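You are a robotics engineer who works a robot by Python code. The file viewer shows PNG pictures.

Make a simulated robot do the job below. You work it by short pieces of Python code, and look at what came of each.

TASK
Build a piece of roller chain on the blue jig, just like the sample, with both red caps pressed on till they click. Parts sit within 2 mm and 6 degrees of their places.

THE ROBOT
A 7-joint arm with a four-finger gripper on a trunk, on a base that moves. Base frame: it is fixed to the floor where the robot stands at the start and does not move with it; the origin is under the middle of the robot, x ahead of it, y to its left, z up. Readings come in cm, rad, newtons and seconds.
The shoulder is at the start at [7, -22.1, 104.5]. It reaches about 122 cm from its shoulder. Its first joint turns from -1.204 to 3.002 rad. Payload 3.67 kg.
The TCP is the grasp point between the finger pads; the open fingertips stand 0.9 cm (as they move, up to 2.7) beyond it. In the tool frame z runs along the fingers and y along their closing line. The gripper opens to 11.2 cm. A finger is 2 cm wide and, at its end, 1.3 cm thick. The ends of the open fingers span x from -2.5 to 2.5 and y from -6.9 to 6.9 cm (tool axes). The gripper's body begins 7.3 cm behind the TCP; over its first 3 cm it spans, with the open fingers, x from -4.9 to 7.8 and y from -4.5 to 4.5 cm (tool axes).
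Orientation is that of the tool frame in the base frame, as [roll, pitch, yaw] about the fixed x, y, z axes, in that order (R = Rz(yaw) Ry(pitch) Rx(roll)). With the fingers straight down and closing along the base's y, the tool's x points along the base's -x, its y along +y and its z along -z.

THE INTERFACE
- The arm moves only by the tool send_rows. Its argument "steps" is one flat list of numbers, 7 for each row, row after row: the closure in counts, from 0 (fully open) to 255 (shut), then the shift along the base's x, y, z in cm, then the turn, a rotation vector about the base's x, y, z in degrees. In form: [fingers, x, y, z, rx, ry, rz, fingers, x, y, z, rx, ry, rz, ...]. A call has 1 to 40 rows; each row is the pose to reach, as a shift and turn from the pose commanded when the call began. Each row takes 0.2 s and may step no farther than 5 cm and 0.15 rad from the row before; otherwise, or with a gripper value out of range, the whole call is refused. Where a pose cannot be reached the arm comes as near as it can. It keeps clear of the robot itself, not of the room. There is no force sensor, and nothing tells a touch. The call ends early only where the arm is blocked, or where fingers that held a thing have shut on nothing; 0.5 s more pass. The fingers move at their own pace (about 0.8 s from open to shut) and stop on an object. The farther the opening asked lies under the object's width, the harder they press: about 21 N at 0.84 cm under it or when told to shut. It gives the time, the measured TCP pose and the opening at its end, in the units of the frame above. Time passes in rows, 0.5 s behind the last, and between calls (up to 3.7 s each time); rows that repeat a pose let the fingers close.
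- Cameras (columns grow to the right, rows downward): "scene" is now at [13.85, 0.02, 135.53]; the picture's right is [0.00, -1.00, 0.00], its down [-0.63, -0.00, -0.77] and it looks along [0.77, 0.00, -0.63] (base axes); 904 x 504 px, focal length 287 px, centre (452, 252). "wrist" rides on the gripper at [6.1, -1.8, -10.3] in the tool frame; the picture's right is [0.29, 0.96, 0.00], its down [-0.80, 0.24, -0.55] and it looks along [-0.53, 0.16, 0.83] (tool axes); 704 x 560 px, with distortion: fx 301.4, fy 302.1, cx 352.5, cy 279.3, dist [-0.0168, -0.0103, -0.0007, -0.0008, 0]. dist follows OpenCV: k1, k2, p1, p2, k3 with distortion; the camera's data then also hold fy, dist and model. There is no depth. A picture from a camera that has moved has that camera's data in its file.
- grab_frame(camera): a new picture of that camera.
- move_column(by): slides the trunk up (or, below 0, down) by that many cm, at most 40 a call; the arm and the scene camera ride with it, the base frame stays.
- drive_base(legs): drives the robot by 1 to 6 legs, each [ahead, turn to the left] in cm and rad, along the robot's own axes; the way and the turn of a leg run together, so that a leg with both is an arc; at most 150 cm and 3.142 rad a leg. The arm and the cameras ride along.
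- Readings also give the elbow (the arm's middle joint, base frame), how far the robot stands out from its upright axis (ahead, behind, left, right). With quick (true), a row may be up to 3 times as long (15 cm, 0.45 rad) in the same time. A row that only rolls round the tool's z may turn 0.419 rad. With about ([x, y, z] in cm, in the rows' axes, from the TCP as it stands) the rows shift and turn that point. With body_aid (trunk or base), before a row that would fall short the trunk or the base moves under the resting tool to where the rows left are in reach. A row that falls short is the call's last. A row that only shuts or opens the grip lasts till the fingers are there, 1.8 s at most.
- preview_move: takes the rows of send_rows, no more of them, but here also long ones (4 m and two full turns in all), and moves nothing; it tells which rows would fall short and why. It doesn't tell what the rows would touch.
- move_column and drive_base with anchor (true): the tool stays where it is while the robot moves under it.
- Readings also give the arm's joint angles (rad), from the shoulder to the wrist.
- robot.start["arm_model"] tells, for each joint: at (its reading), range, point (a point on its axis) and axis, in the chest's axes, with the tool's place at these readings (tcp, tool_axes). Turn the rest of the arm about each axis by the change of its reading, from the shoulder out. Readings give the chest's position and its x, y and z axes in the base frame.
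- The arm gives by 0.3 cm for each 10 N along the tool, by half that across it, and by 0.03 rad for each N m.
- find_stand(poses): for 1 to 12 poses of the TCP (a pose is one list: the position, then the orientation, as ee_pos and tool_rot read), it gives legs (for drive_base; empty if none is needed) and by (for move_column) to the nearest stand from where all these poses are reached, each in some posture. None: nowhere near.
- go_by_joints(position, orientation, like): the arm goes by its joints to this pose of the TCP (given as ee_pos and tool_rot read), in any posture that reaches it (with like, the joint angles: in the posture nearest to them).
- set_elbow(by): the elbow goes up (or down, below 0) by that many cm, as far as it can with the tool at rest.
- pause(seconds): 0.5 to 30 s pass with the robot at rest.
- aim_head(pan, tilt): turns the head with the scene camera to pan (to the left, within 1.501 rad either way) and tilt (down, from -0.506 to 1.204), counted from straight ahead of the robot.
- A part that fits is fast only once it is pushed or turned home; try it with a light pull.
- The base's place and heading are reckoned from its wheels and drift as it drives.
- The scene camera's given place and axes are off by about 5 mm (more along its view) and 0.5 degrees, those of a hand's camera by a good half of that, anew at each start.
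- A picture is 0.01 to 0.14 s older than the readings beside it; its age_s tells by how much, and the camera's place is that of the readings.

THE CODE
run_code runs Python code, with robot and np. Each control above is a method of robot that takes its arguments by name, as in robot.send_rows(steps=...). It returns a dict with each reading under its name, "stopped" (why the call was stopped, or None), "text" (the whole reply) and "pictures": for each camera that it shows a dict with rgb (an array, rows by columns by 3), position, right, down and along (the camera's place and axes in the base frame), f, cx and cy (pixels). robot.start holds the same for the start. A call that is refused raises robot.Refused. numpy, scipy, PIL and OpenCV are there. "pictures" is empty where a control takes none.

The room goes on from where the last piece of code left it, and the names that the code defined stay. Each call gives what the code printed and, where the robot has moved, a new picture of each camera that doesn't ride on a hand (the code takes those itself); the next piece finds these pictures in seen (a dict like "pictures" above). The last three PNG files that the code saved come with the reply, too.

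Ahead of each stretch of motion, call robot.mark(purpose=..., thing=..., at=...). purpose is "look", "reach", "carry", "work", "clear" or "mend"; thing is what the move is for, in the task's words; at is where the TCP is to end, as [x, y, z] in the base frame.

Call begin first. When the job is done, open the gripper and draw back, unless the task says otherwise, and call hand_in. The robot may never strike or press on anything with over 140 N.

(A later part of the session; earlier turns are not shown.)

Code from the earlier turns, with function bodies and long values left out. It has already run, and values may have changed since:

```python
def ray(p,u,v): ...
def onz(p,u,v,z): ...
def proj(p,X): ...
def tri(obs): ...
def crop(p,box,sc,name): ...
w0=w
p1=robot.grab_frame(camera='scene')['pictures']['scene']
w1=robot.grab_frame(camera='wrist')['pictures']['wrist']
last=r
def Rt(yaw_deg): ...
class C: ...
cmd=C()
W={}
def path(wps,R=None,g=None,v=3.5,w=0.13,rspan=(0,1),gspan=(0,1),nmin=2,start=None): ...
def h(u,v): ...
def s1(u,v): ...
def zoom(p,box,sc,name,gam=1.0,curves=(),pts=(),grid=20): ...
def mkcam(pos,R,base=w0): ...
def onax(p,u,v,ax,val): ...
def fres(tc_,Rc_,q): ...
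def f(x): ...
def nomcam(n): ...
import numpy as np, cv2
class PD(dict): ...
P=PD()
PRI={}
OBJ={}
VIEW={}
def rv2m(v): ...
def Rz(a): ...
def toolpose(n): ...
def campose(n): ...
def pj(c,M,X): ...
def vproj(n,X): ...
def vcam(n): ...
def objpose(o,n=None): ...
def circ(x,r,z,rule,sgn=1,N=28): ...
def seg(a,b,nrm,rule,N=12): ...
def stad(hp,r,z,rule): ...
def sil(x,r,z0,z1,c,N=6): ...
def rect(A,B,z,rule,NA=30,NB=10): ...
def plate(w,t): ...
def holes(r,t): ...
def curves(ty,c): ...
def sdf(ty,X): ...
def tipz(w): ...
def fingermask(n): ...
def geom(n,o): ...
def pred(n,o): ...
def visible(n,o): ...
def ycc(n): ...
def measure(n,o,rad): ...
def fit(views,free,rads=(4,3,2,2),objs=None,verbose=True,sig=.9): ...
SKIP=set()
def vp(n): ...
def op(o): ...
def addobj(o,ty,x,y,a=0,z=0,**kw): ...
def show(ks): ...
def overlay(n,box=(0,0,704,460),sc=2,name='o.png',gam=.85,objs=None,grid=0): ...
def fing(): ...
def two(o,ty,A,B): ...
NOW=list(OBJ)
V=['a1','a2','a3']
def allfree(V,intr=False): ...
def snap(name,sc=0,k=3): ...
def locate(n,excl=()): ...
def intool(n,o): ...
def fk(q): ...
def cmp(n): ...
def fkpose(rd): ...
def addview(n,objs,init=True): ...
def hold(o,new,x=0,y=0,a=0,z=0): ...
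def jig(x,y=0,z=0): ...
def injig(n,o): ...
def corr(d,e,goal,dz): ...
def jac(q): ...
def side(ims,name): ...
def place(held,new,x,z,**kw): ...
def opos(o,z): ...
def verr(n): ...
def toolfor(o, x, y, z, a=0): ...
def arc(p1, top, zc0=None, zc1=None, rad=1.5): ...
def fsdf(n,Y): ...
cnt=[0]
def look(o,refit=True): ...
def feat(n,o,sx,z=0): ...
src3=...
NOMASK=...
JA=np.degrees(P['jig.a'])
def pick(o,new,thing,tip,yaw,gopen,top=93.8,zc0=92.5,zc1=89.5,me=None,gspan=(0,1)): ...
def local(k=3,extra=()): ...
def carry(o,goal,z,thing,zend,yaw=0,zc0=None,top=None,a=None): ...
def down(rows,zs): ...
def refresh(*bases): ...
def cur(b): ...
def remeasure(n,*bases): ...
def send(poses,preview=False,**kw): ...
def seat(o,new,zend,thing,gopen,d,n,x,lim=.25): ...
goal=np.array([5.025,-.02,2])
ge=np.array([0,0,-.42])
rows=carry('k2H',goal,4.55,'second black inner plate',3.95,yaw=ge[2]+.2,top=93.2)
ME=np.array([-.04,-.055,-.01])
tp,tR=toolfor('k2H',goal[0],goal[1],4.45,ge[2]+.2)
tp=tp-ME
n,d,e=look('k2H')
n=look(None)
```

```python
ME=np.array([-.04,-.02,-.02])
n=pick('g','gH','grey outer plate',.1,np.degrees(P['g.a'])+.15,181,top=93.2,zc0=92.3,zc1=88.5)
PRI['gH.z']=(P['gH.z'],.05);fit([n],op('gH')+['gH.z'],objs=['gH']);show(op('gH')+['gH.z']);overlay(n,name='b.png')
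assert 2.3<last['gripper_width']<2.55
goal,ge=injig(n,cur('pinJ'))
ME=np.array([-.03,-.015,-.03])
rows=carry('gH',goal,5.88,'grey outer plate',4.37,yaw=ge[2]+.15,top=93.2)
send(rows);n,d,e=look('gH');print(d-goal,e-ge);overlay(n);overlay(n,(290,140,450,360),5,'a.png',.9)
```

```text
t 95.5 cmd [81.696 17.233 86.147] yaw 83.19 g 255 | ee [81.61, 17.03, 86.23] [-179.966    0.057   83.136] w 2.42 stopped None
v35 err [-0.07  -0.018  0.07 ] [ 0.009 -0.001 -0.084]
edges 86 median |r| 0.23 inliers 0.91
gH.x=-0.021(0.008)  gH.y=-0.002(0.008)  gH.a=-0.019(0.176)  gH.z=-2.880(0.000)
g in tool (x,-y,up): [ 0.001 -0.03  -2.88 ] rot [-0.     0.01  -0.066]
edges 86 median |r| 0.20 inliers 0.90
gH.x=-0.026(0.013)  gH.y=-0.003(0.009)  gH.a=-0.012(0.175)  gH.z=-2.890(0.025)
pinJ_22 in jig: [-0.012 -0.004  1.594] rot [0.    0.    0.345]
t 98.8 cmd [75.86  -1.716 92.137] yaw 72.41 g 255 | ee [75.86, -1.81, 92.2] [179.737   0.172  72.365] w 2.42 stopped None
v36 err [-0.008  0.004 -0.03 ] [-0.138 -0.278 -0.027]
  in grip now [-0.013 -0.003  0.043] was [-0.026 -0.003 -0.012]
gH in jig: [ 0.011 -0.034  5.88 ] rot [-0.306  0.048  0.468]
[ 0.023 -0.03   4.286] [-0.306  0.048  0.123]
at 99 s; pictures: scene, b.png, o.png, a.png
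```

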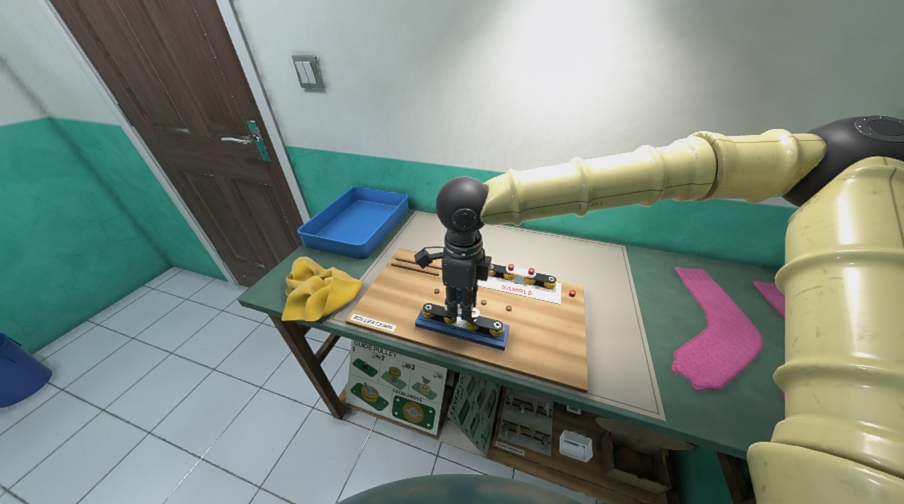

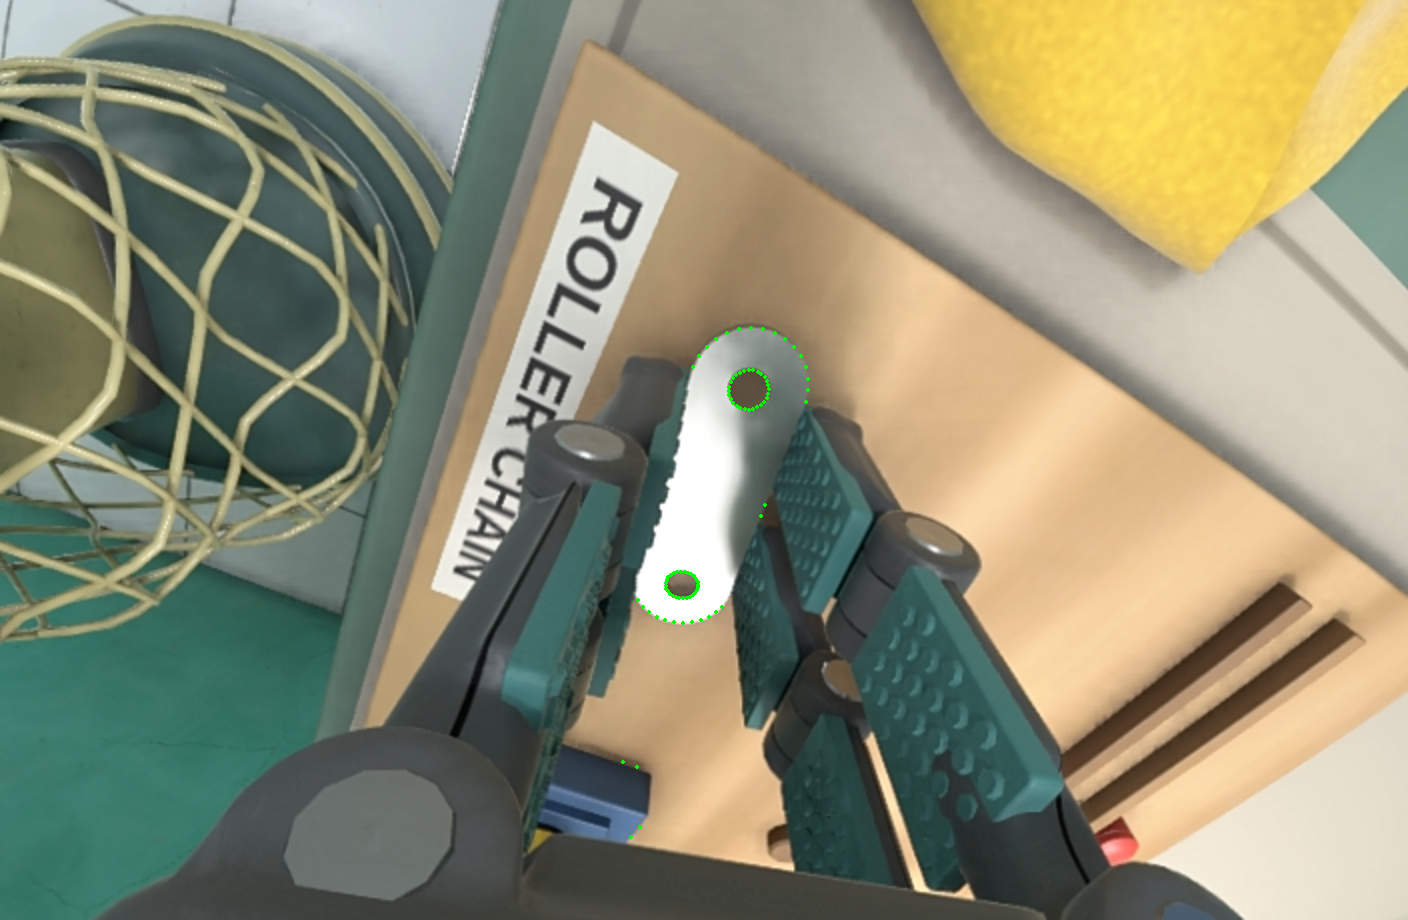

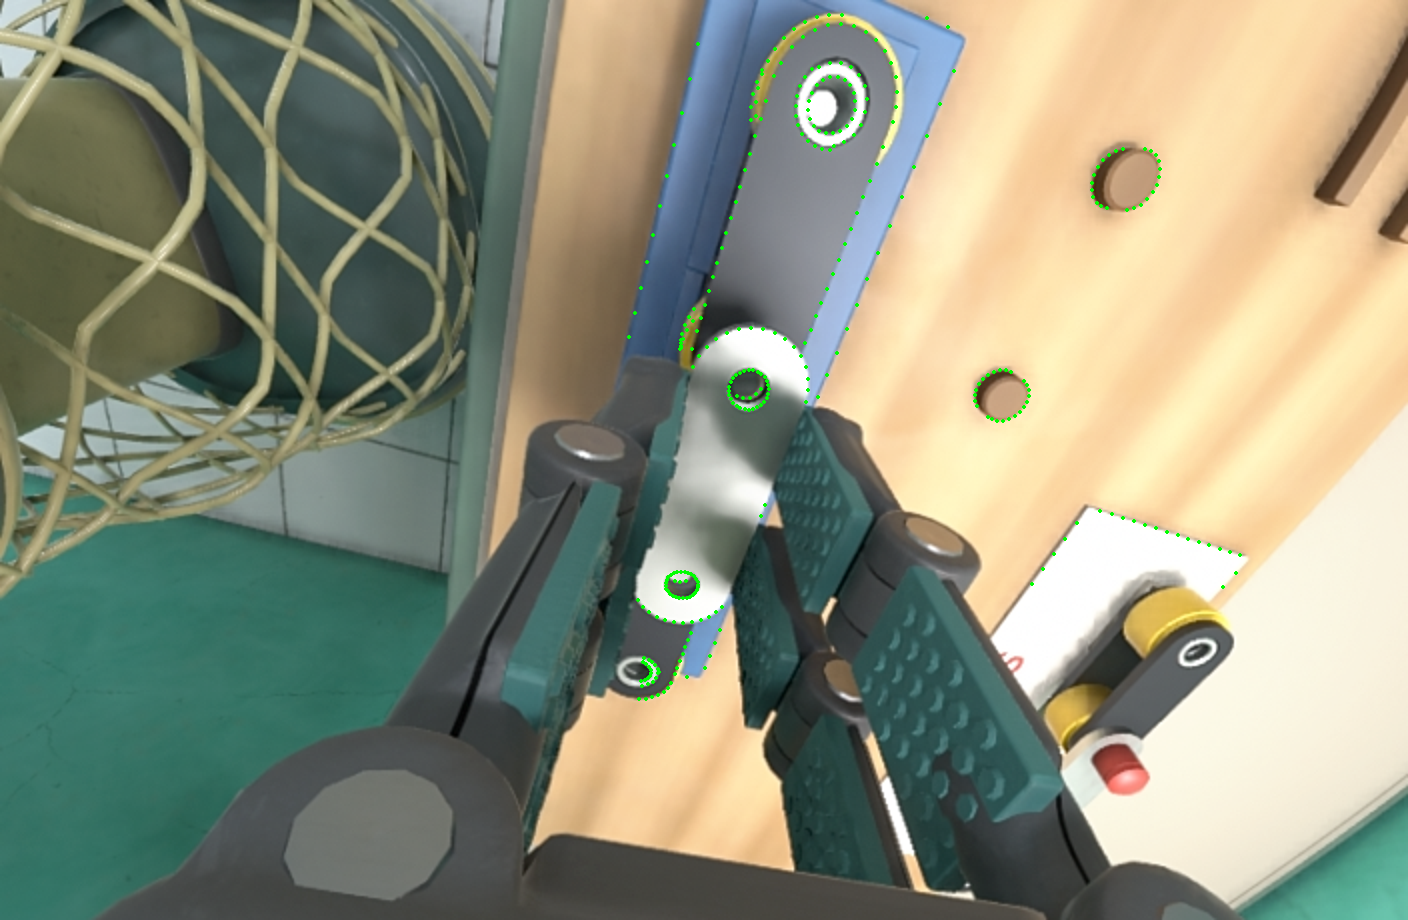

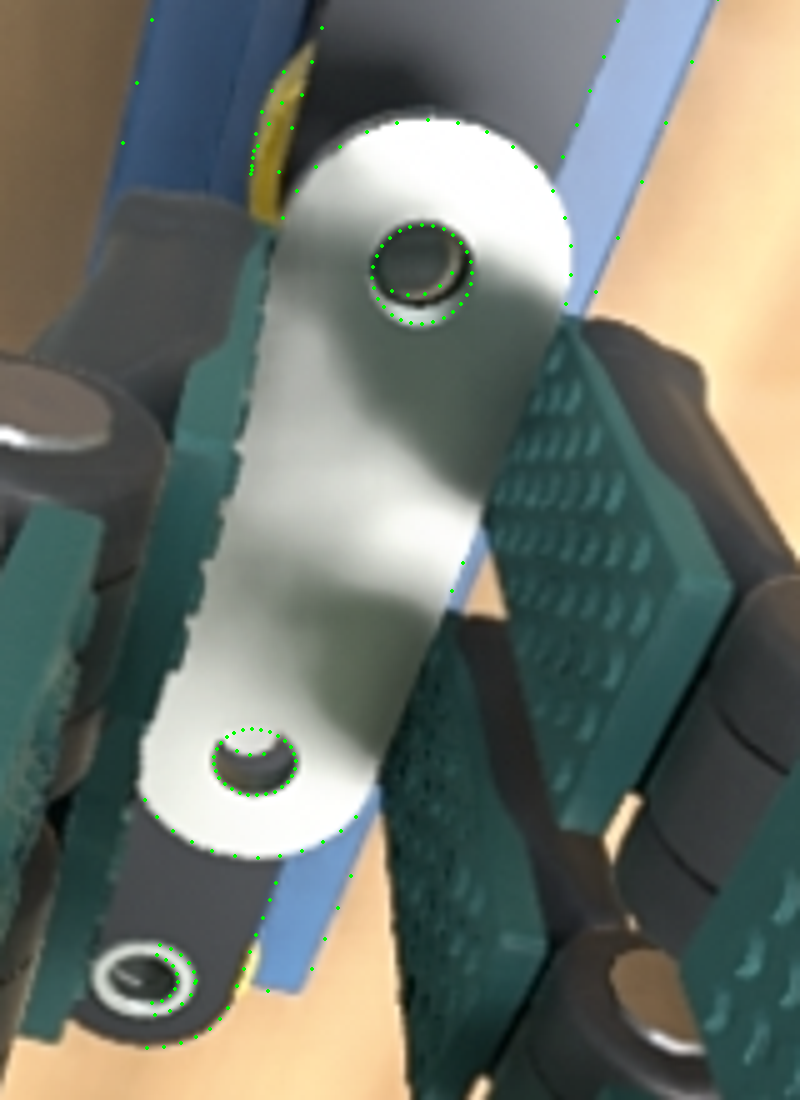

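```python
J_=Rz(P['jig.a']);off=d-goal;b=cmd.p-J_@[off[0],off[1],0]*.4
send([(255,b+[0,0,-z],cmd.R) for z in(.18,.36,.55)]);n,d,e=look('gH');print(d-goal,e-ge);V.remove(n)
overlay(n,(290,140,450,360),5,'a.png',.9,objs=['gH'])
old={k:P[k] for k in op('gH')+['gH.z']};fit([n],op('gH')+['gH.z'],objs=['gH']);slip=P['gH.z']-old['gH.z'];sx=P['gH.x']-old['gH.x'];P.update(old);print('slip',slip,sx)
if d[2]<5.46 and abs(slip)<.08 and abs(sx)<.06:
    n2=seat('gH','G',4.38,'grey outer plate',181,d,n,0)
    if n2:n=n2;overlay(n)
```

```text
t 99.8 cmd [75.846 -1.721 91.587] yaw 72.41 g 255 | ee [75.9, -1.87, 91.58] [179.851   0.172  72.365] w 2.42 stopped None
v37 err [-0.015 -0.047 -0.098] [-0.088 -0.204 -0.029]
  in grip now [-0.01   0.     0.109] was [-0.026 -0.003 -0.012]
gH in jig: [-0.048 -0.027  5.263] rot [-0.221  0.022  0.466]
[-0.036 -0.023  3.668] [-0.221  0.022  0.121]
edges 86 median |r| 0.52 inliers 0.85
slip 0.029439223650423063 0.027783372559733243
t 100.6 cmd [75.846 -1.721 90.637] yaw 72.41 g 255 | ee [75.68, -1.95, 90.57] [179.737   0.057  72.365] w 2.42 stopped None
fk err [-0.092 -0.036 -0.031]
t 101.1 cmd [75.846 -1.721 90.637] yaw 72.41 g 181 | ee [75.89, -1.78, 90.58] [179.737   0.057  72.365] w 3.28 stopped None
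v38 err [-0.053  0.026 -0.109] [-0.062 -0.245 -0.079]
edges 387 median |r| 0.24 inliers 0.87
G in jig: [-0.022  0.04   4.333] rot [0.    0.    0.209]
at 101 s; pictures: scene, a.png, o.png
```

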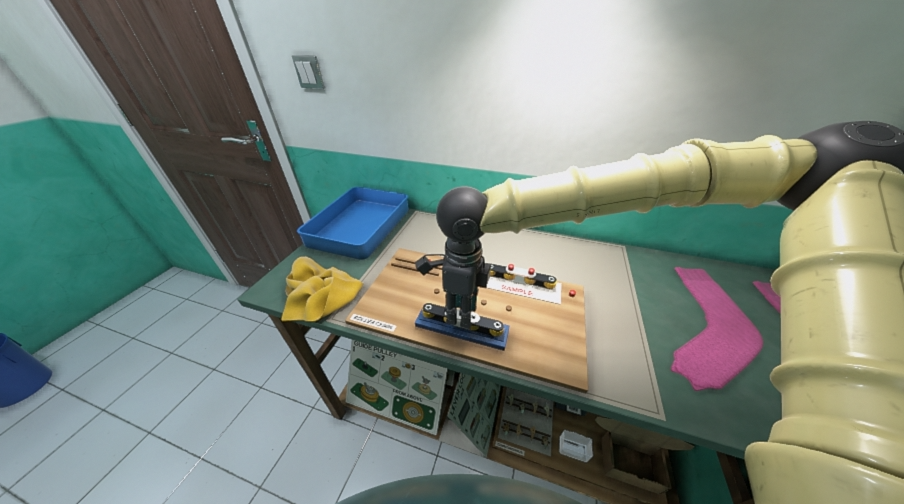

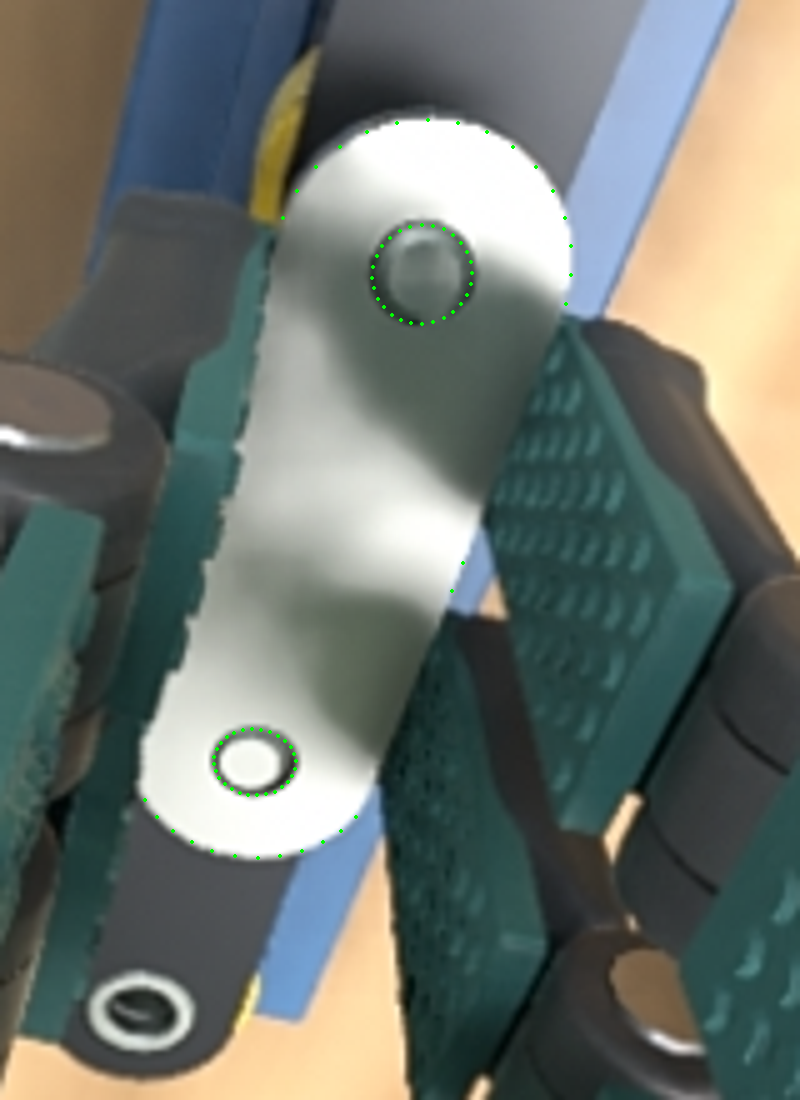

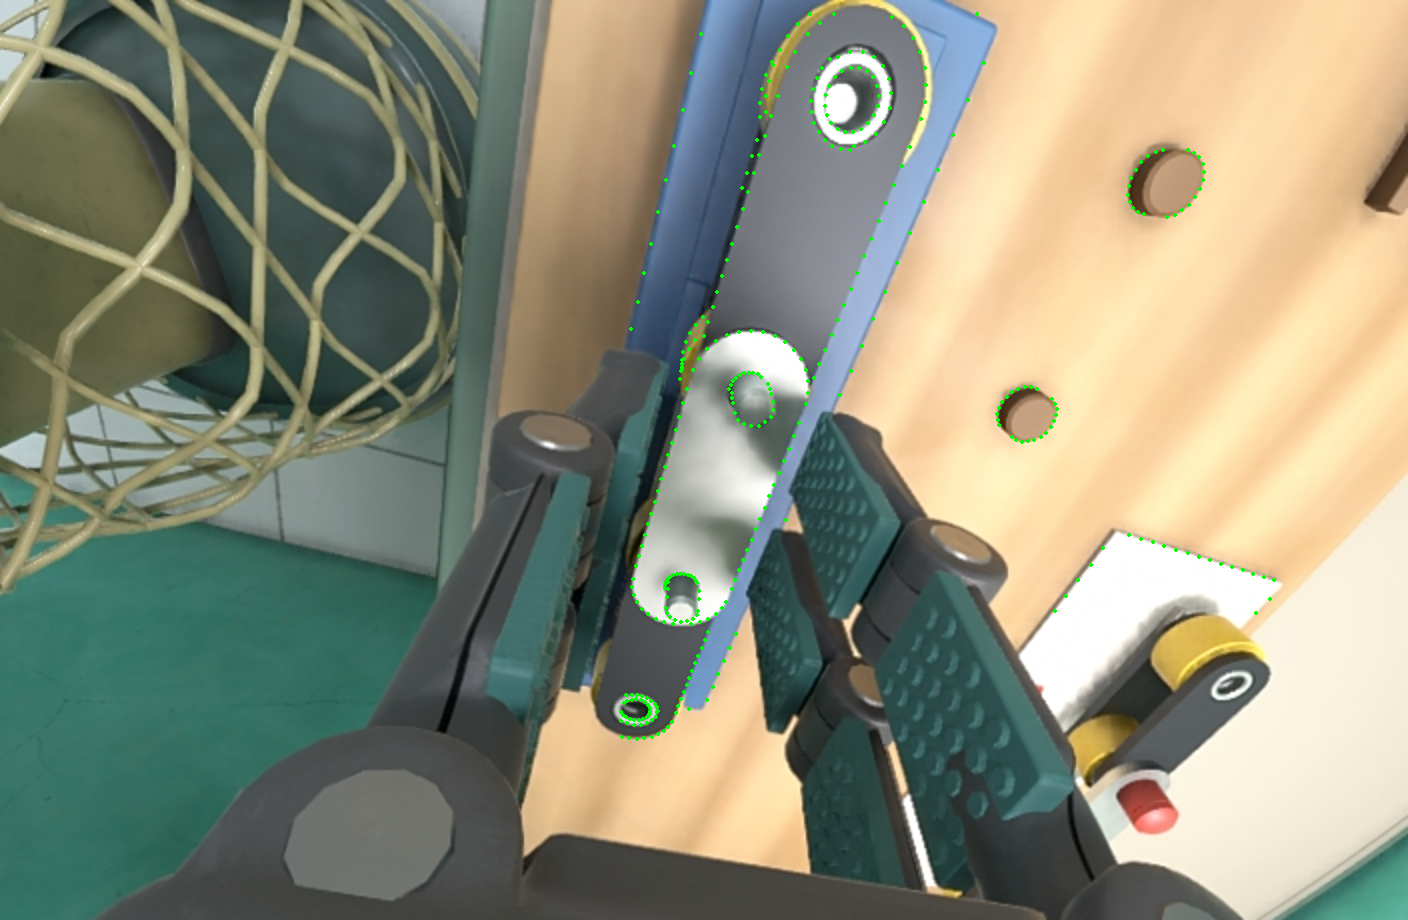

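```python
def zc(n,X,r=28,sc=8,gam=.8,**kw):
    u=vproj(n,X)[0];return zoom(W[n],(u[0]-r,u[1]-r,u[0]+r,u[1]+r),sc,None,gam,grid=10,**kw)
def ring(n,c,r,z):
    a=np.linspace(0,2*np.pi,25)[:-1];return list(vproj(n,np.stack([c[0]+r*np.cos(a),c[1]+r*np.sin(a),0*a+P['z0']+z],1)))
side([zc(k,opos(o_,.6),pts=ring(k,opos(o_,0),.735,0)+ring(k,opos(o_,0),.735,1.2)) for k,o_ in(('v31','c2'),('v7','c2'),('b1v','c2'))],'a.png')
side([zc(k,opos(o_,.6),pts=ring(k,opos(o_,0),.735,0)+ring(k,opos(o_,0),.735,1.2)) for k,o_ in(('a4','c1'),('v23','c1'),('a2','c1'))],'b.png')
side([zoom(W['v16'],(490,300,580,390),8,None,.9,grid=10),zoom(W['v26'],(580,300,704,430),6,None,.9,grid=10)],'c.png')
print('rail end corners',tri([(vcam('v12'),*h(1229,88)),(vcam('v31'),*h(1180,641)),(vcam('b1v'),*h(805,333))]),tri([(vcam('v12'),*h(1264,100)),(vcam('v31'),*h(1200,635)),(vcam('b1v'),*h(821,338))]),P['z0'])
```

```text
rail end corners (array([94.826,  3.092, 83.965]), [0.142, 0.049, 0.111]) (array([95.277,  2.983, 84.107]), [0.02, 0.009, 0.026]) 83.33696611576192
at 101 s; pictures: a.png, b.png, c.png
```

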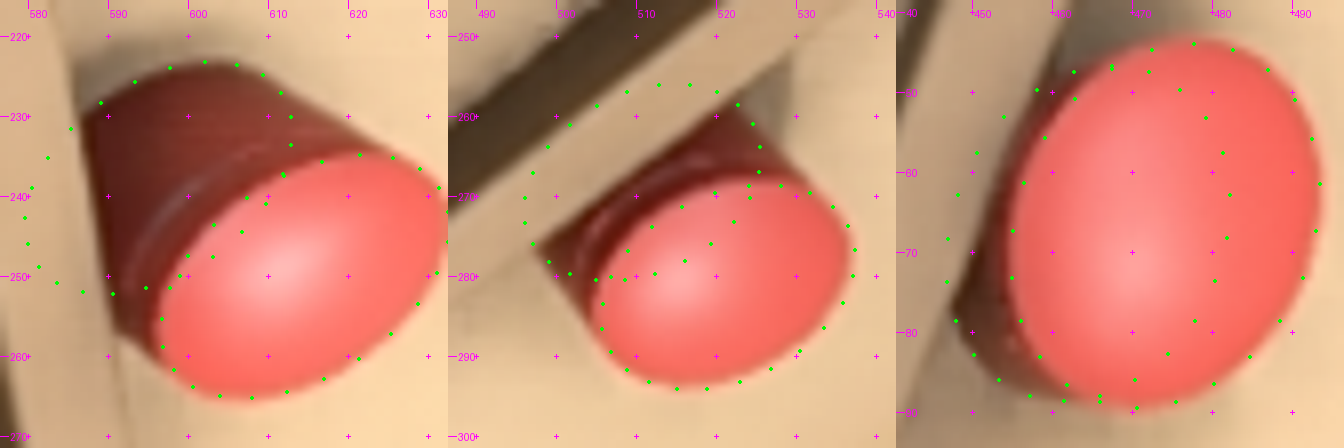

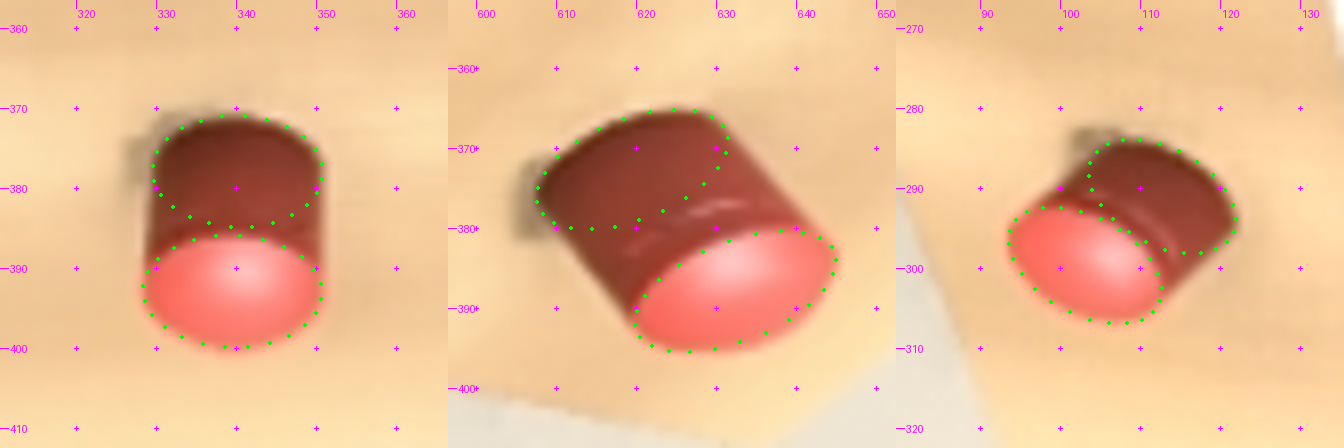

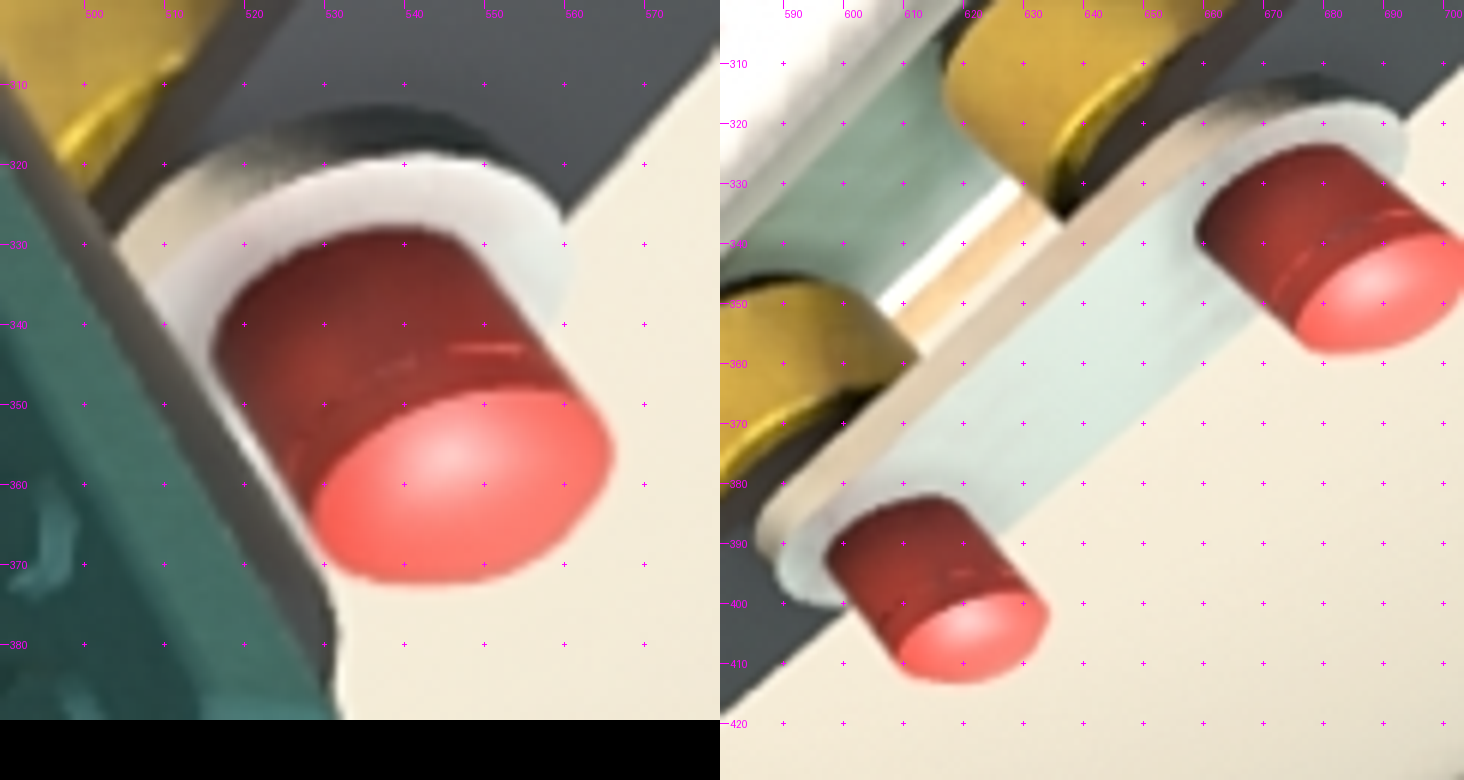

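```python
remeasure(n,'pinJ','G')
src4=src3.replace("if ty=='cap': return [circ(0,P['rct'],P['Hc'],'back',N=24),circ(0,P['rc'],0,'front',N=24)]+sil(0,P['rc'],0,P['Hc']-.1,c,5)",
"if ty=='cap': return [circ(0,P['rct'],P['Hc'],'all',N=40),circ(0,P['rc'],0,'front',N=32)]+sil(0,P['rc'],0,P['Hc']-.1,c,5)\n    if ty=='captop': return [circ(0,P['rct'],P['Hc'],'all',N=40)]");assert src4!=src3;exec(src4)
_sdf=sdf
def sdf(ty,X): return _sdf('cap' if ty=='captop' else ty,X)
OBJ['c2']['ty']='captop';OBJ['c2']['skip']=False;SKIP-={('v7','c2')}
fit(['a2','a3','a4','a5','v22','v23','v31','v7','b1v','b2v'],['c1.x','c1.y','c2.x','c2.y','rc','rct','Hc'],objs=['c1','c2'],rads=(2,2));show(['c1.x','c1.y','c2.x','c2.y','rc','rct','Hc'])
ME=np.array([-.03,0,-.05])
n=pick('c1','c1H','first red cap',.35,JA,195,top=93.4,zc0=92.3,zc1=91.3)
overlay(n);overlay(n,(310,190,410,310),8,'a.png',.7)
```

```text
edges 386 median |r| 0.23 inliers 0.87
pinJ_25 in jig: [-0.036 -0.     1.594] rot [ 0.     0.    -0.022]
G_26 in jig: [-0.019  0.041  4.333] rot [0.    0.    0.233]
edges 488 median |r| 0.11 inliers 0.93
c1.x=85.362(0.009)  c1.y=-29.142(0.009)  c2.x=97.356(0.005)  c2.y=6.824(0.004)  rc=0.734(0.007)  rct=0.748(0.003)  Hc=1.200(0.008)
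t 105.6 cmd [ 85.392 -29.142  86.427] yaw 71.90 g 255 | ee [85.41, -29.36, 86.45] [179.966   0.     71.906] w 1.03 stopped None
v39 err [-0.004 -0.002  0.028] [ 0.088 -0.017  0.063]
edges 12 median |r| 0.14 inliers 0.92
c1H.x=-0.032(0.023)  c1H.y=-0.022(0.032)  c1H.z=-3.118(0.000)
c1 in tool (x,-y,up): [-0.011  0.025 -3.118] rot [ -0.088   0.017 -71.965]
at 106 s; pictures: scene, o.png, a.png
```

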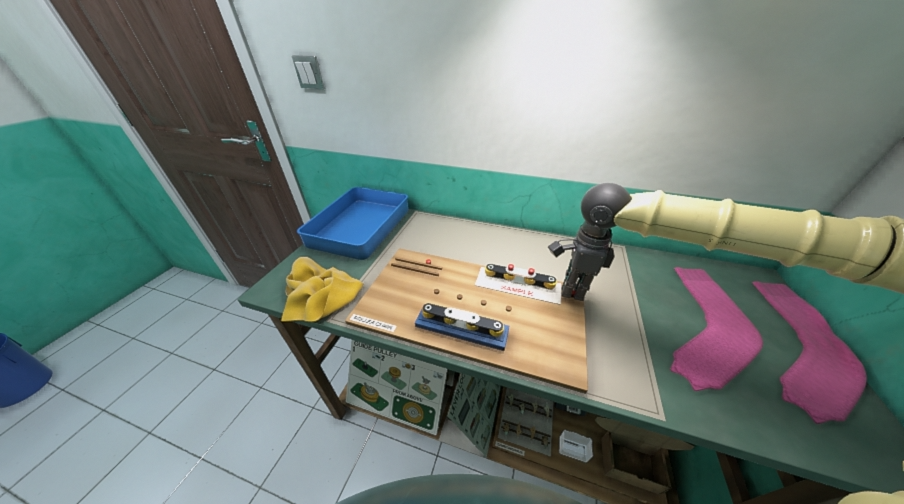

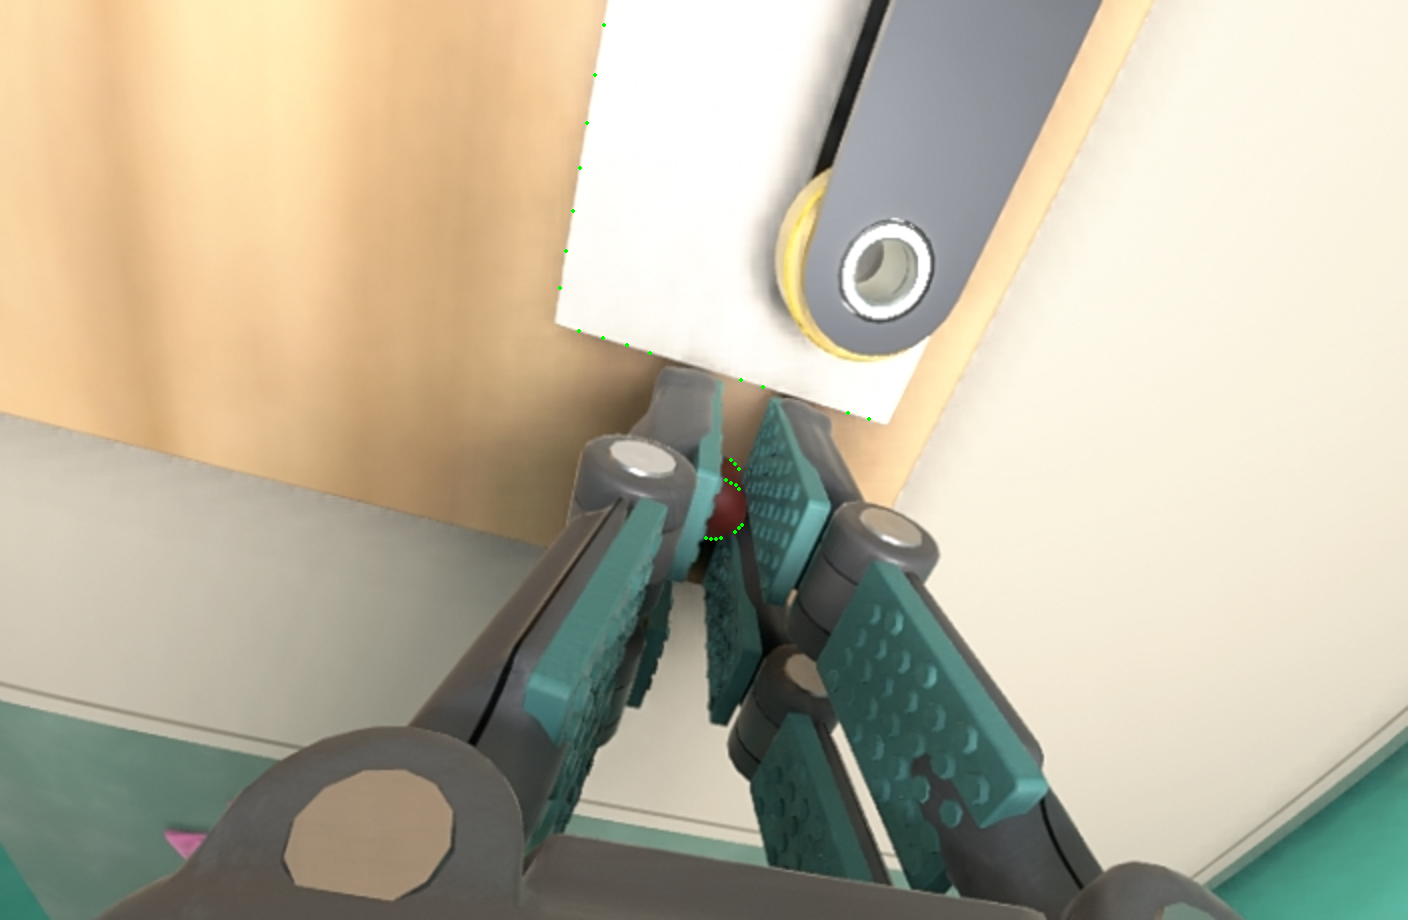

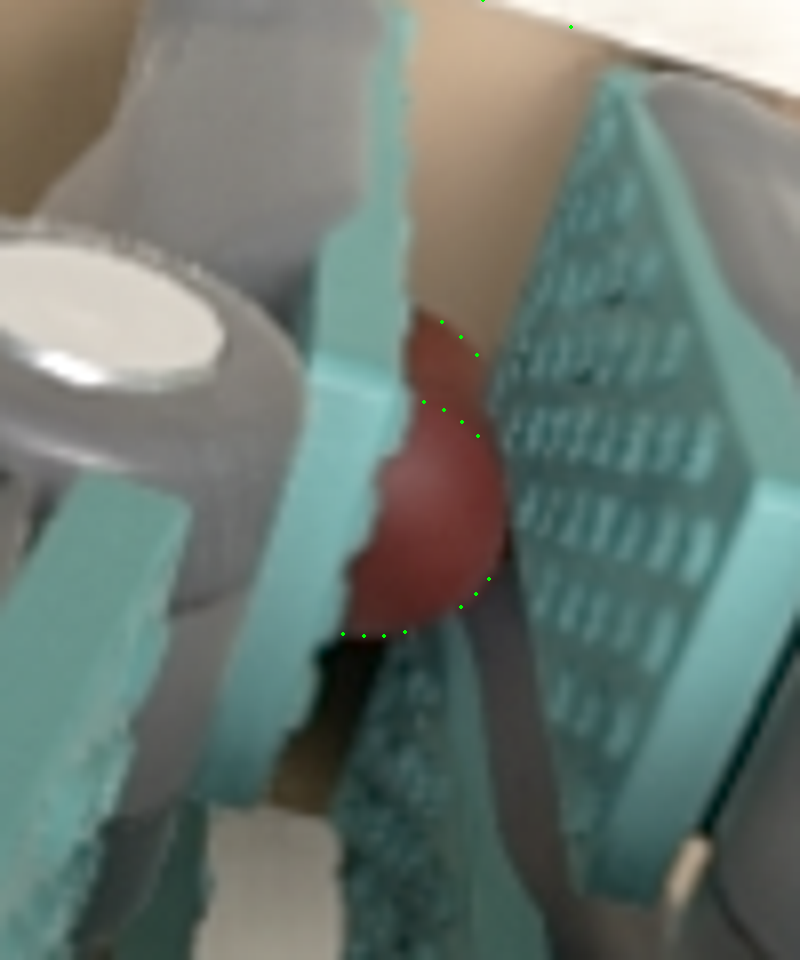

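```python
P['c1H.x']=-.02;P['c1H.y']=-.005;PRI['c1H.y']=(0,.015)
goal=feat(n,cur('pinJ'),-1,P['Hp'])+[0.005,.008,0];print(goal)
ME=np.array([-.03,-.005,-.04])
rows=carry('c1H',goal,5.88,'first red cap',4.75,top=93.4,zc0=cmd.p[2]+5.0)
send(rows);n,d,e=look('c1H');print(d-goal);overlay(n);overlay(n,(310,190,410,310),8,'a.png',.7)
```

```text
[-2.566  0.009  5.629]
t 109.4 cmd [75.052 -4.155 92.375] yaw 71.90 g 255 | ee [75.01, -4.36, 92.3] [179.966   0.     71.906] w 1.03 stopped None
v40 err [-0.005  0.027 -0.06 ] [ 0.029 -0.039  0.043]
  in grip now [-0.037 -0.006] was [-0.02  -0.005]
c1H in jig: [-2.525 -0.007  5.86 ] rot [-0.028 -0.04   0.043]
[ 0.041 -0.016  0.231]
at 109 s; pictures: scene, o.png, a.png
```

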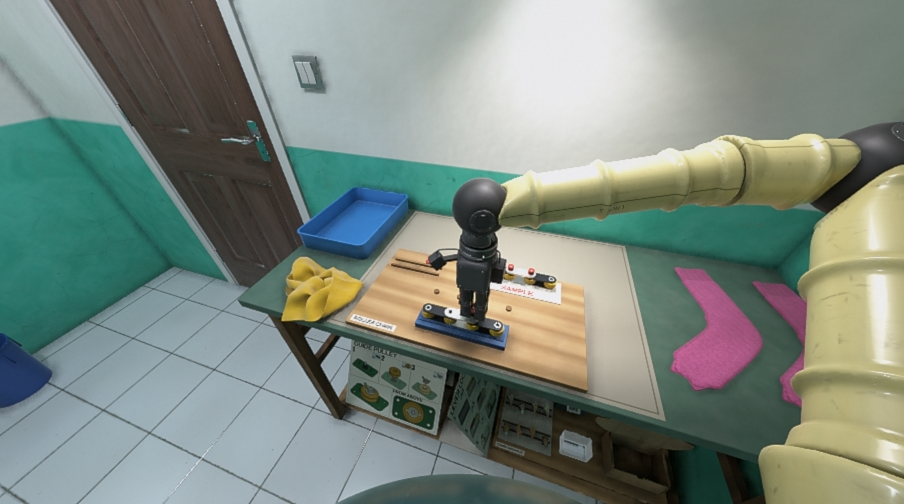

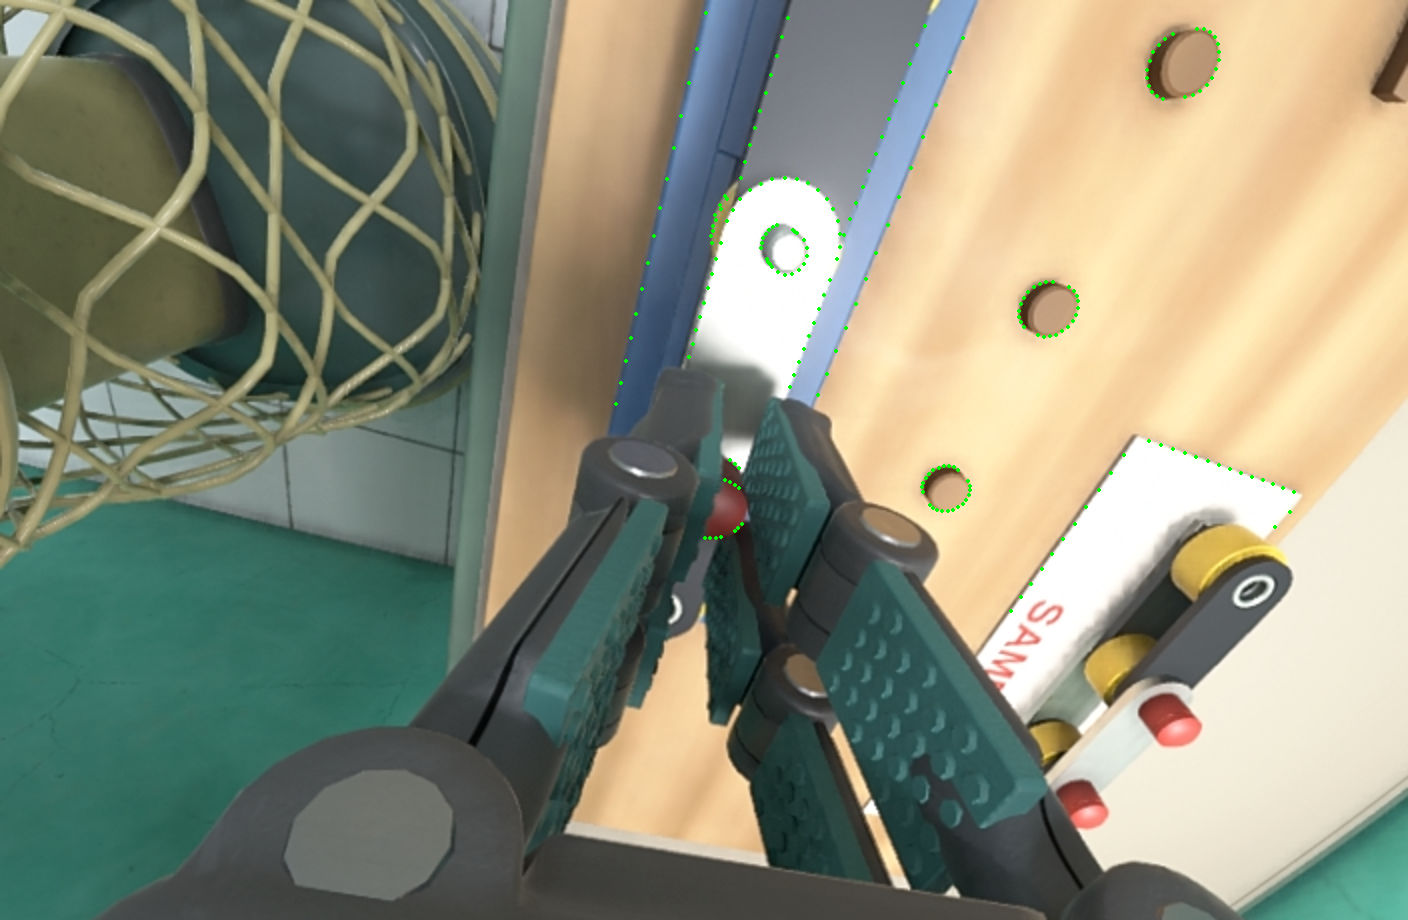

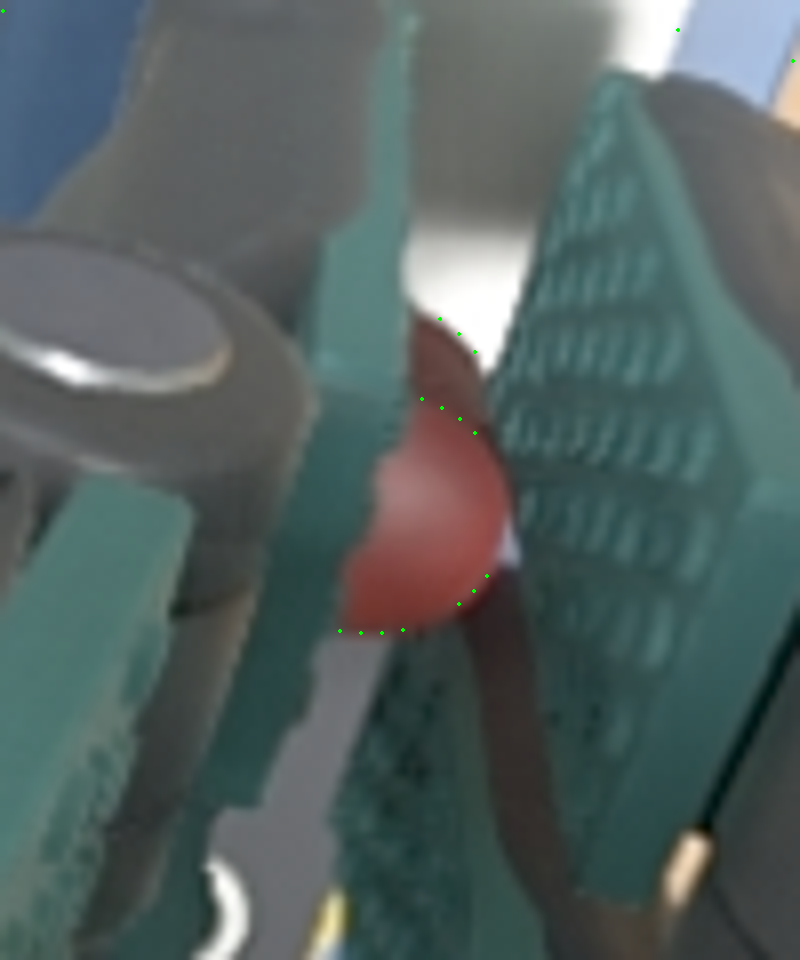

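```python
off=d-goal;b=cmd.p-J_@[off[0],off[1],0]*.3
send([(255,b+[0,0,-z],cmd.R) for z in(.2,.42,.62)]);n,d,e=look('c1H');print(d-goal);V.remove(n)
overlay(n,(310,190,410,310),8,'a.png',.7)
```

```text
t 110.3 cmd [75.044 -4.165 91.755] yaw 71.90 g 255 | ee [75.07, -4.34, 91.73] [179.966   0.     71.906] w 1.03 stopped None
v41 err [-0.06   0.06  -0.064] [-0.029 -0.126  0.061]
  in grip now [-0.032 -0.006] was [-0.02  -0.005]
c1H in jig: [-2.525  0.055  5.237] rot [-0.129 -0.011  0.061]
[ 0.041  0.047 -0.393]
at 110 s; pictures: scene, a.png
```

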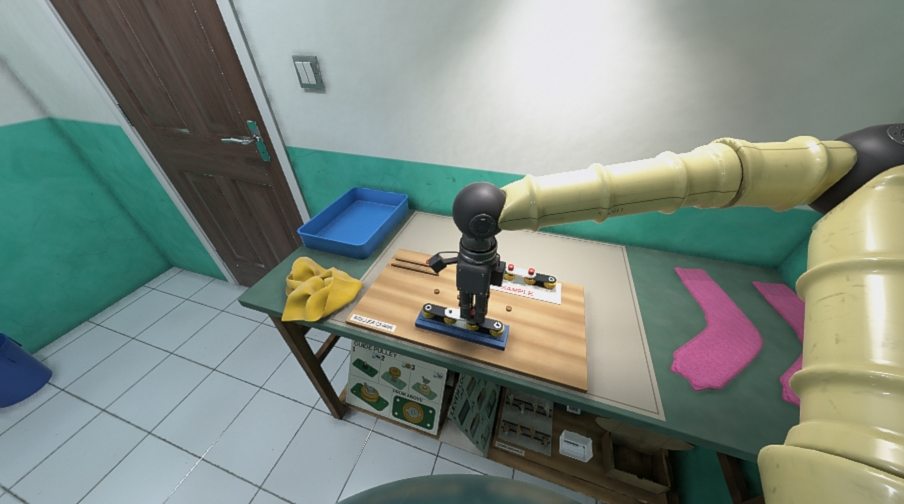

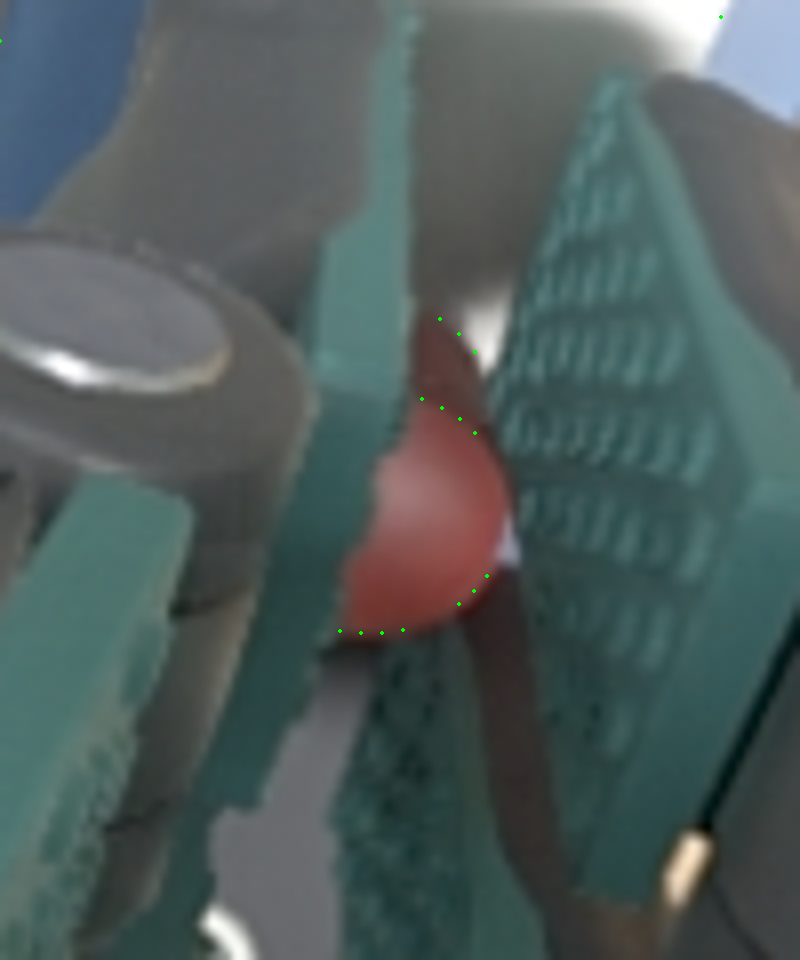

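```python
robot.mark(purpose='work',thing='first red cap',at=list(toolfor('c1H',goal[0],goal[1],4.75)[0]))
off=d-goal;b=cmd.p-J_@[off[0],off[1],0]*.3
send([(255,b+[0,0,-z],cmd.R) for z in(.25,.5,.72,.92,1.1)]);n,d,e=look('c1H');V.remove(n)
print('give',verr(n)[2]+.05)
overlay(n,(310,190,410,310),8,'a.png',.7)
```

```text
t 111.5 cmd [75.053 -4.181 90.655] yaw 71.90 g 255 | ee [75.01, -4.26, 91.4] [179.909  -0.115  71.906] w 1.03 stopped None
v42 err [-0.042  0.02   0.587] [ 0.138 -0.156  0.035]
  in grip now [-0.038 -0.005] was [-0.02  -0.005]
c1H in jig: [-2.561  0.013  4.787] rot [-0.105 -0.18   0.035]
give 0.636673223036998
at 112 s; pictures: scene, a.png
```

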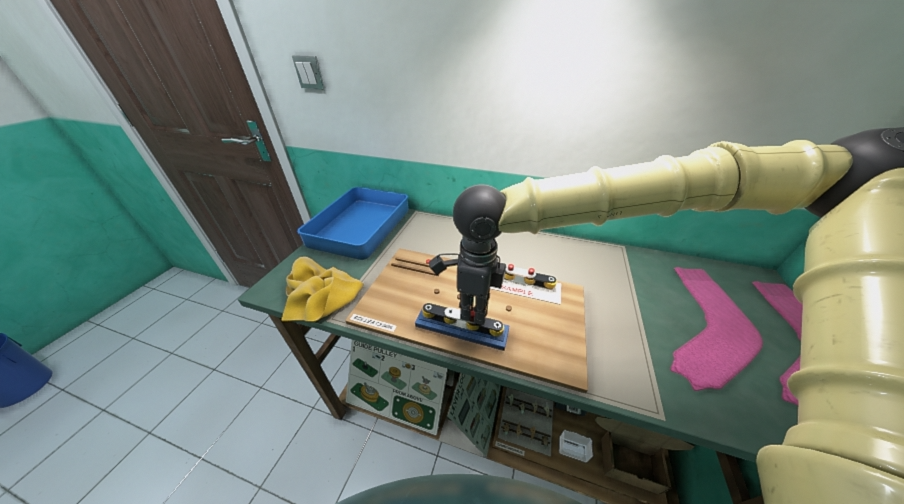

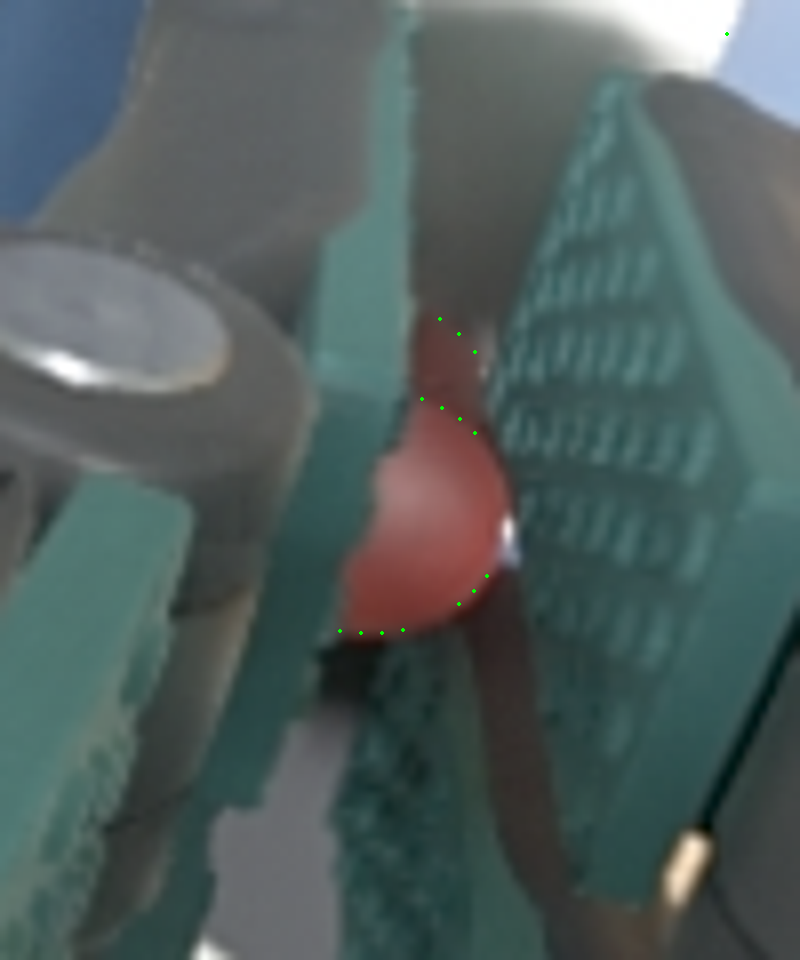

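```python
npress=n;zseat=toolpose(n)[0][2];b=cmd.p.copy();b[2]=zseat+.05
send([(255,b+[0,0,z],cmd.R) for z in(-.3,0,.2)])
cnt[0]+=1;n='v%d'%cnt[0];snap(n);addview(n,NOW)
FIX=['jig','card','s1','s2','s3','s4']
def lifted(n):
    fit([n],vp(n),objs=FIX,rads=(4,3,2,2),verbose=False);print(n,'tool z',toolpose(n)[0][2],'err',verr(n))
    o=cur('G');ks=op(o)+[o+'.z'];old={k:P[k] for k in ks};op_={k:PRI.pop(k) for k in ks if k in PRI}
    fit([n],ks,objs=[o],rads=(4,3,2),verbose=False);injig(n,o);P.update(old);PRI.update(op_)
lifted(npress);lifted(n)
side([zoom(W[k],(300,20,480,290),4,None,1.2,grid=20) for k in(npress,n)],'a.png')
```

```text
t 112.6 cmd [75.053 -4.181 91.492] yaw 71.90 g 255 | ee [75.07, -4.27, 91.41] [179.966   0.115  71.906] w 1.03 stopped None
v42 tool z 91.25449721184384 err [-0.049  0.03   0.599]
G_26 in jig: [-0.015  0.053  4.476] rot [0.    0.    0.581]
v43 tool z 91.3708555948471 err [-0.028  0.015 -0.121]
G_26 in jig: [-0.074  0.019  4.553] rot [0.    0.    0.922]
at 113 s; pictures: scene, a.png
```

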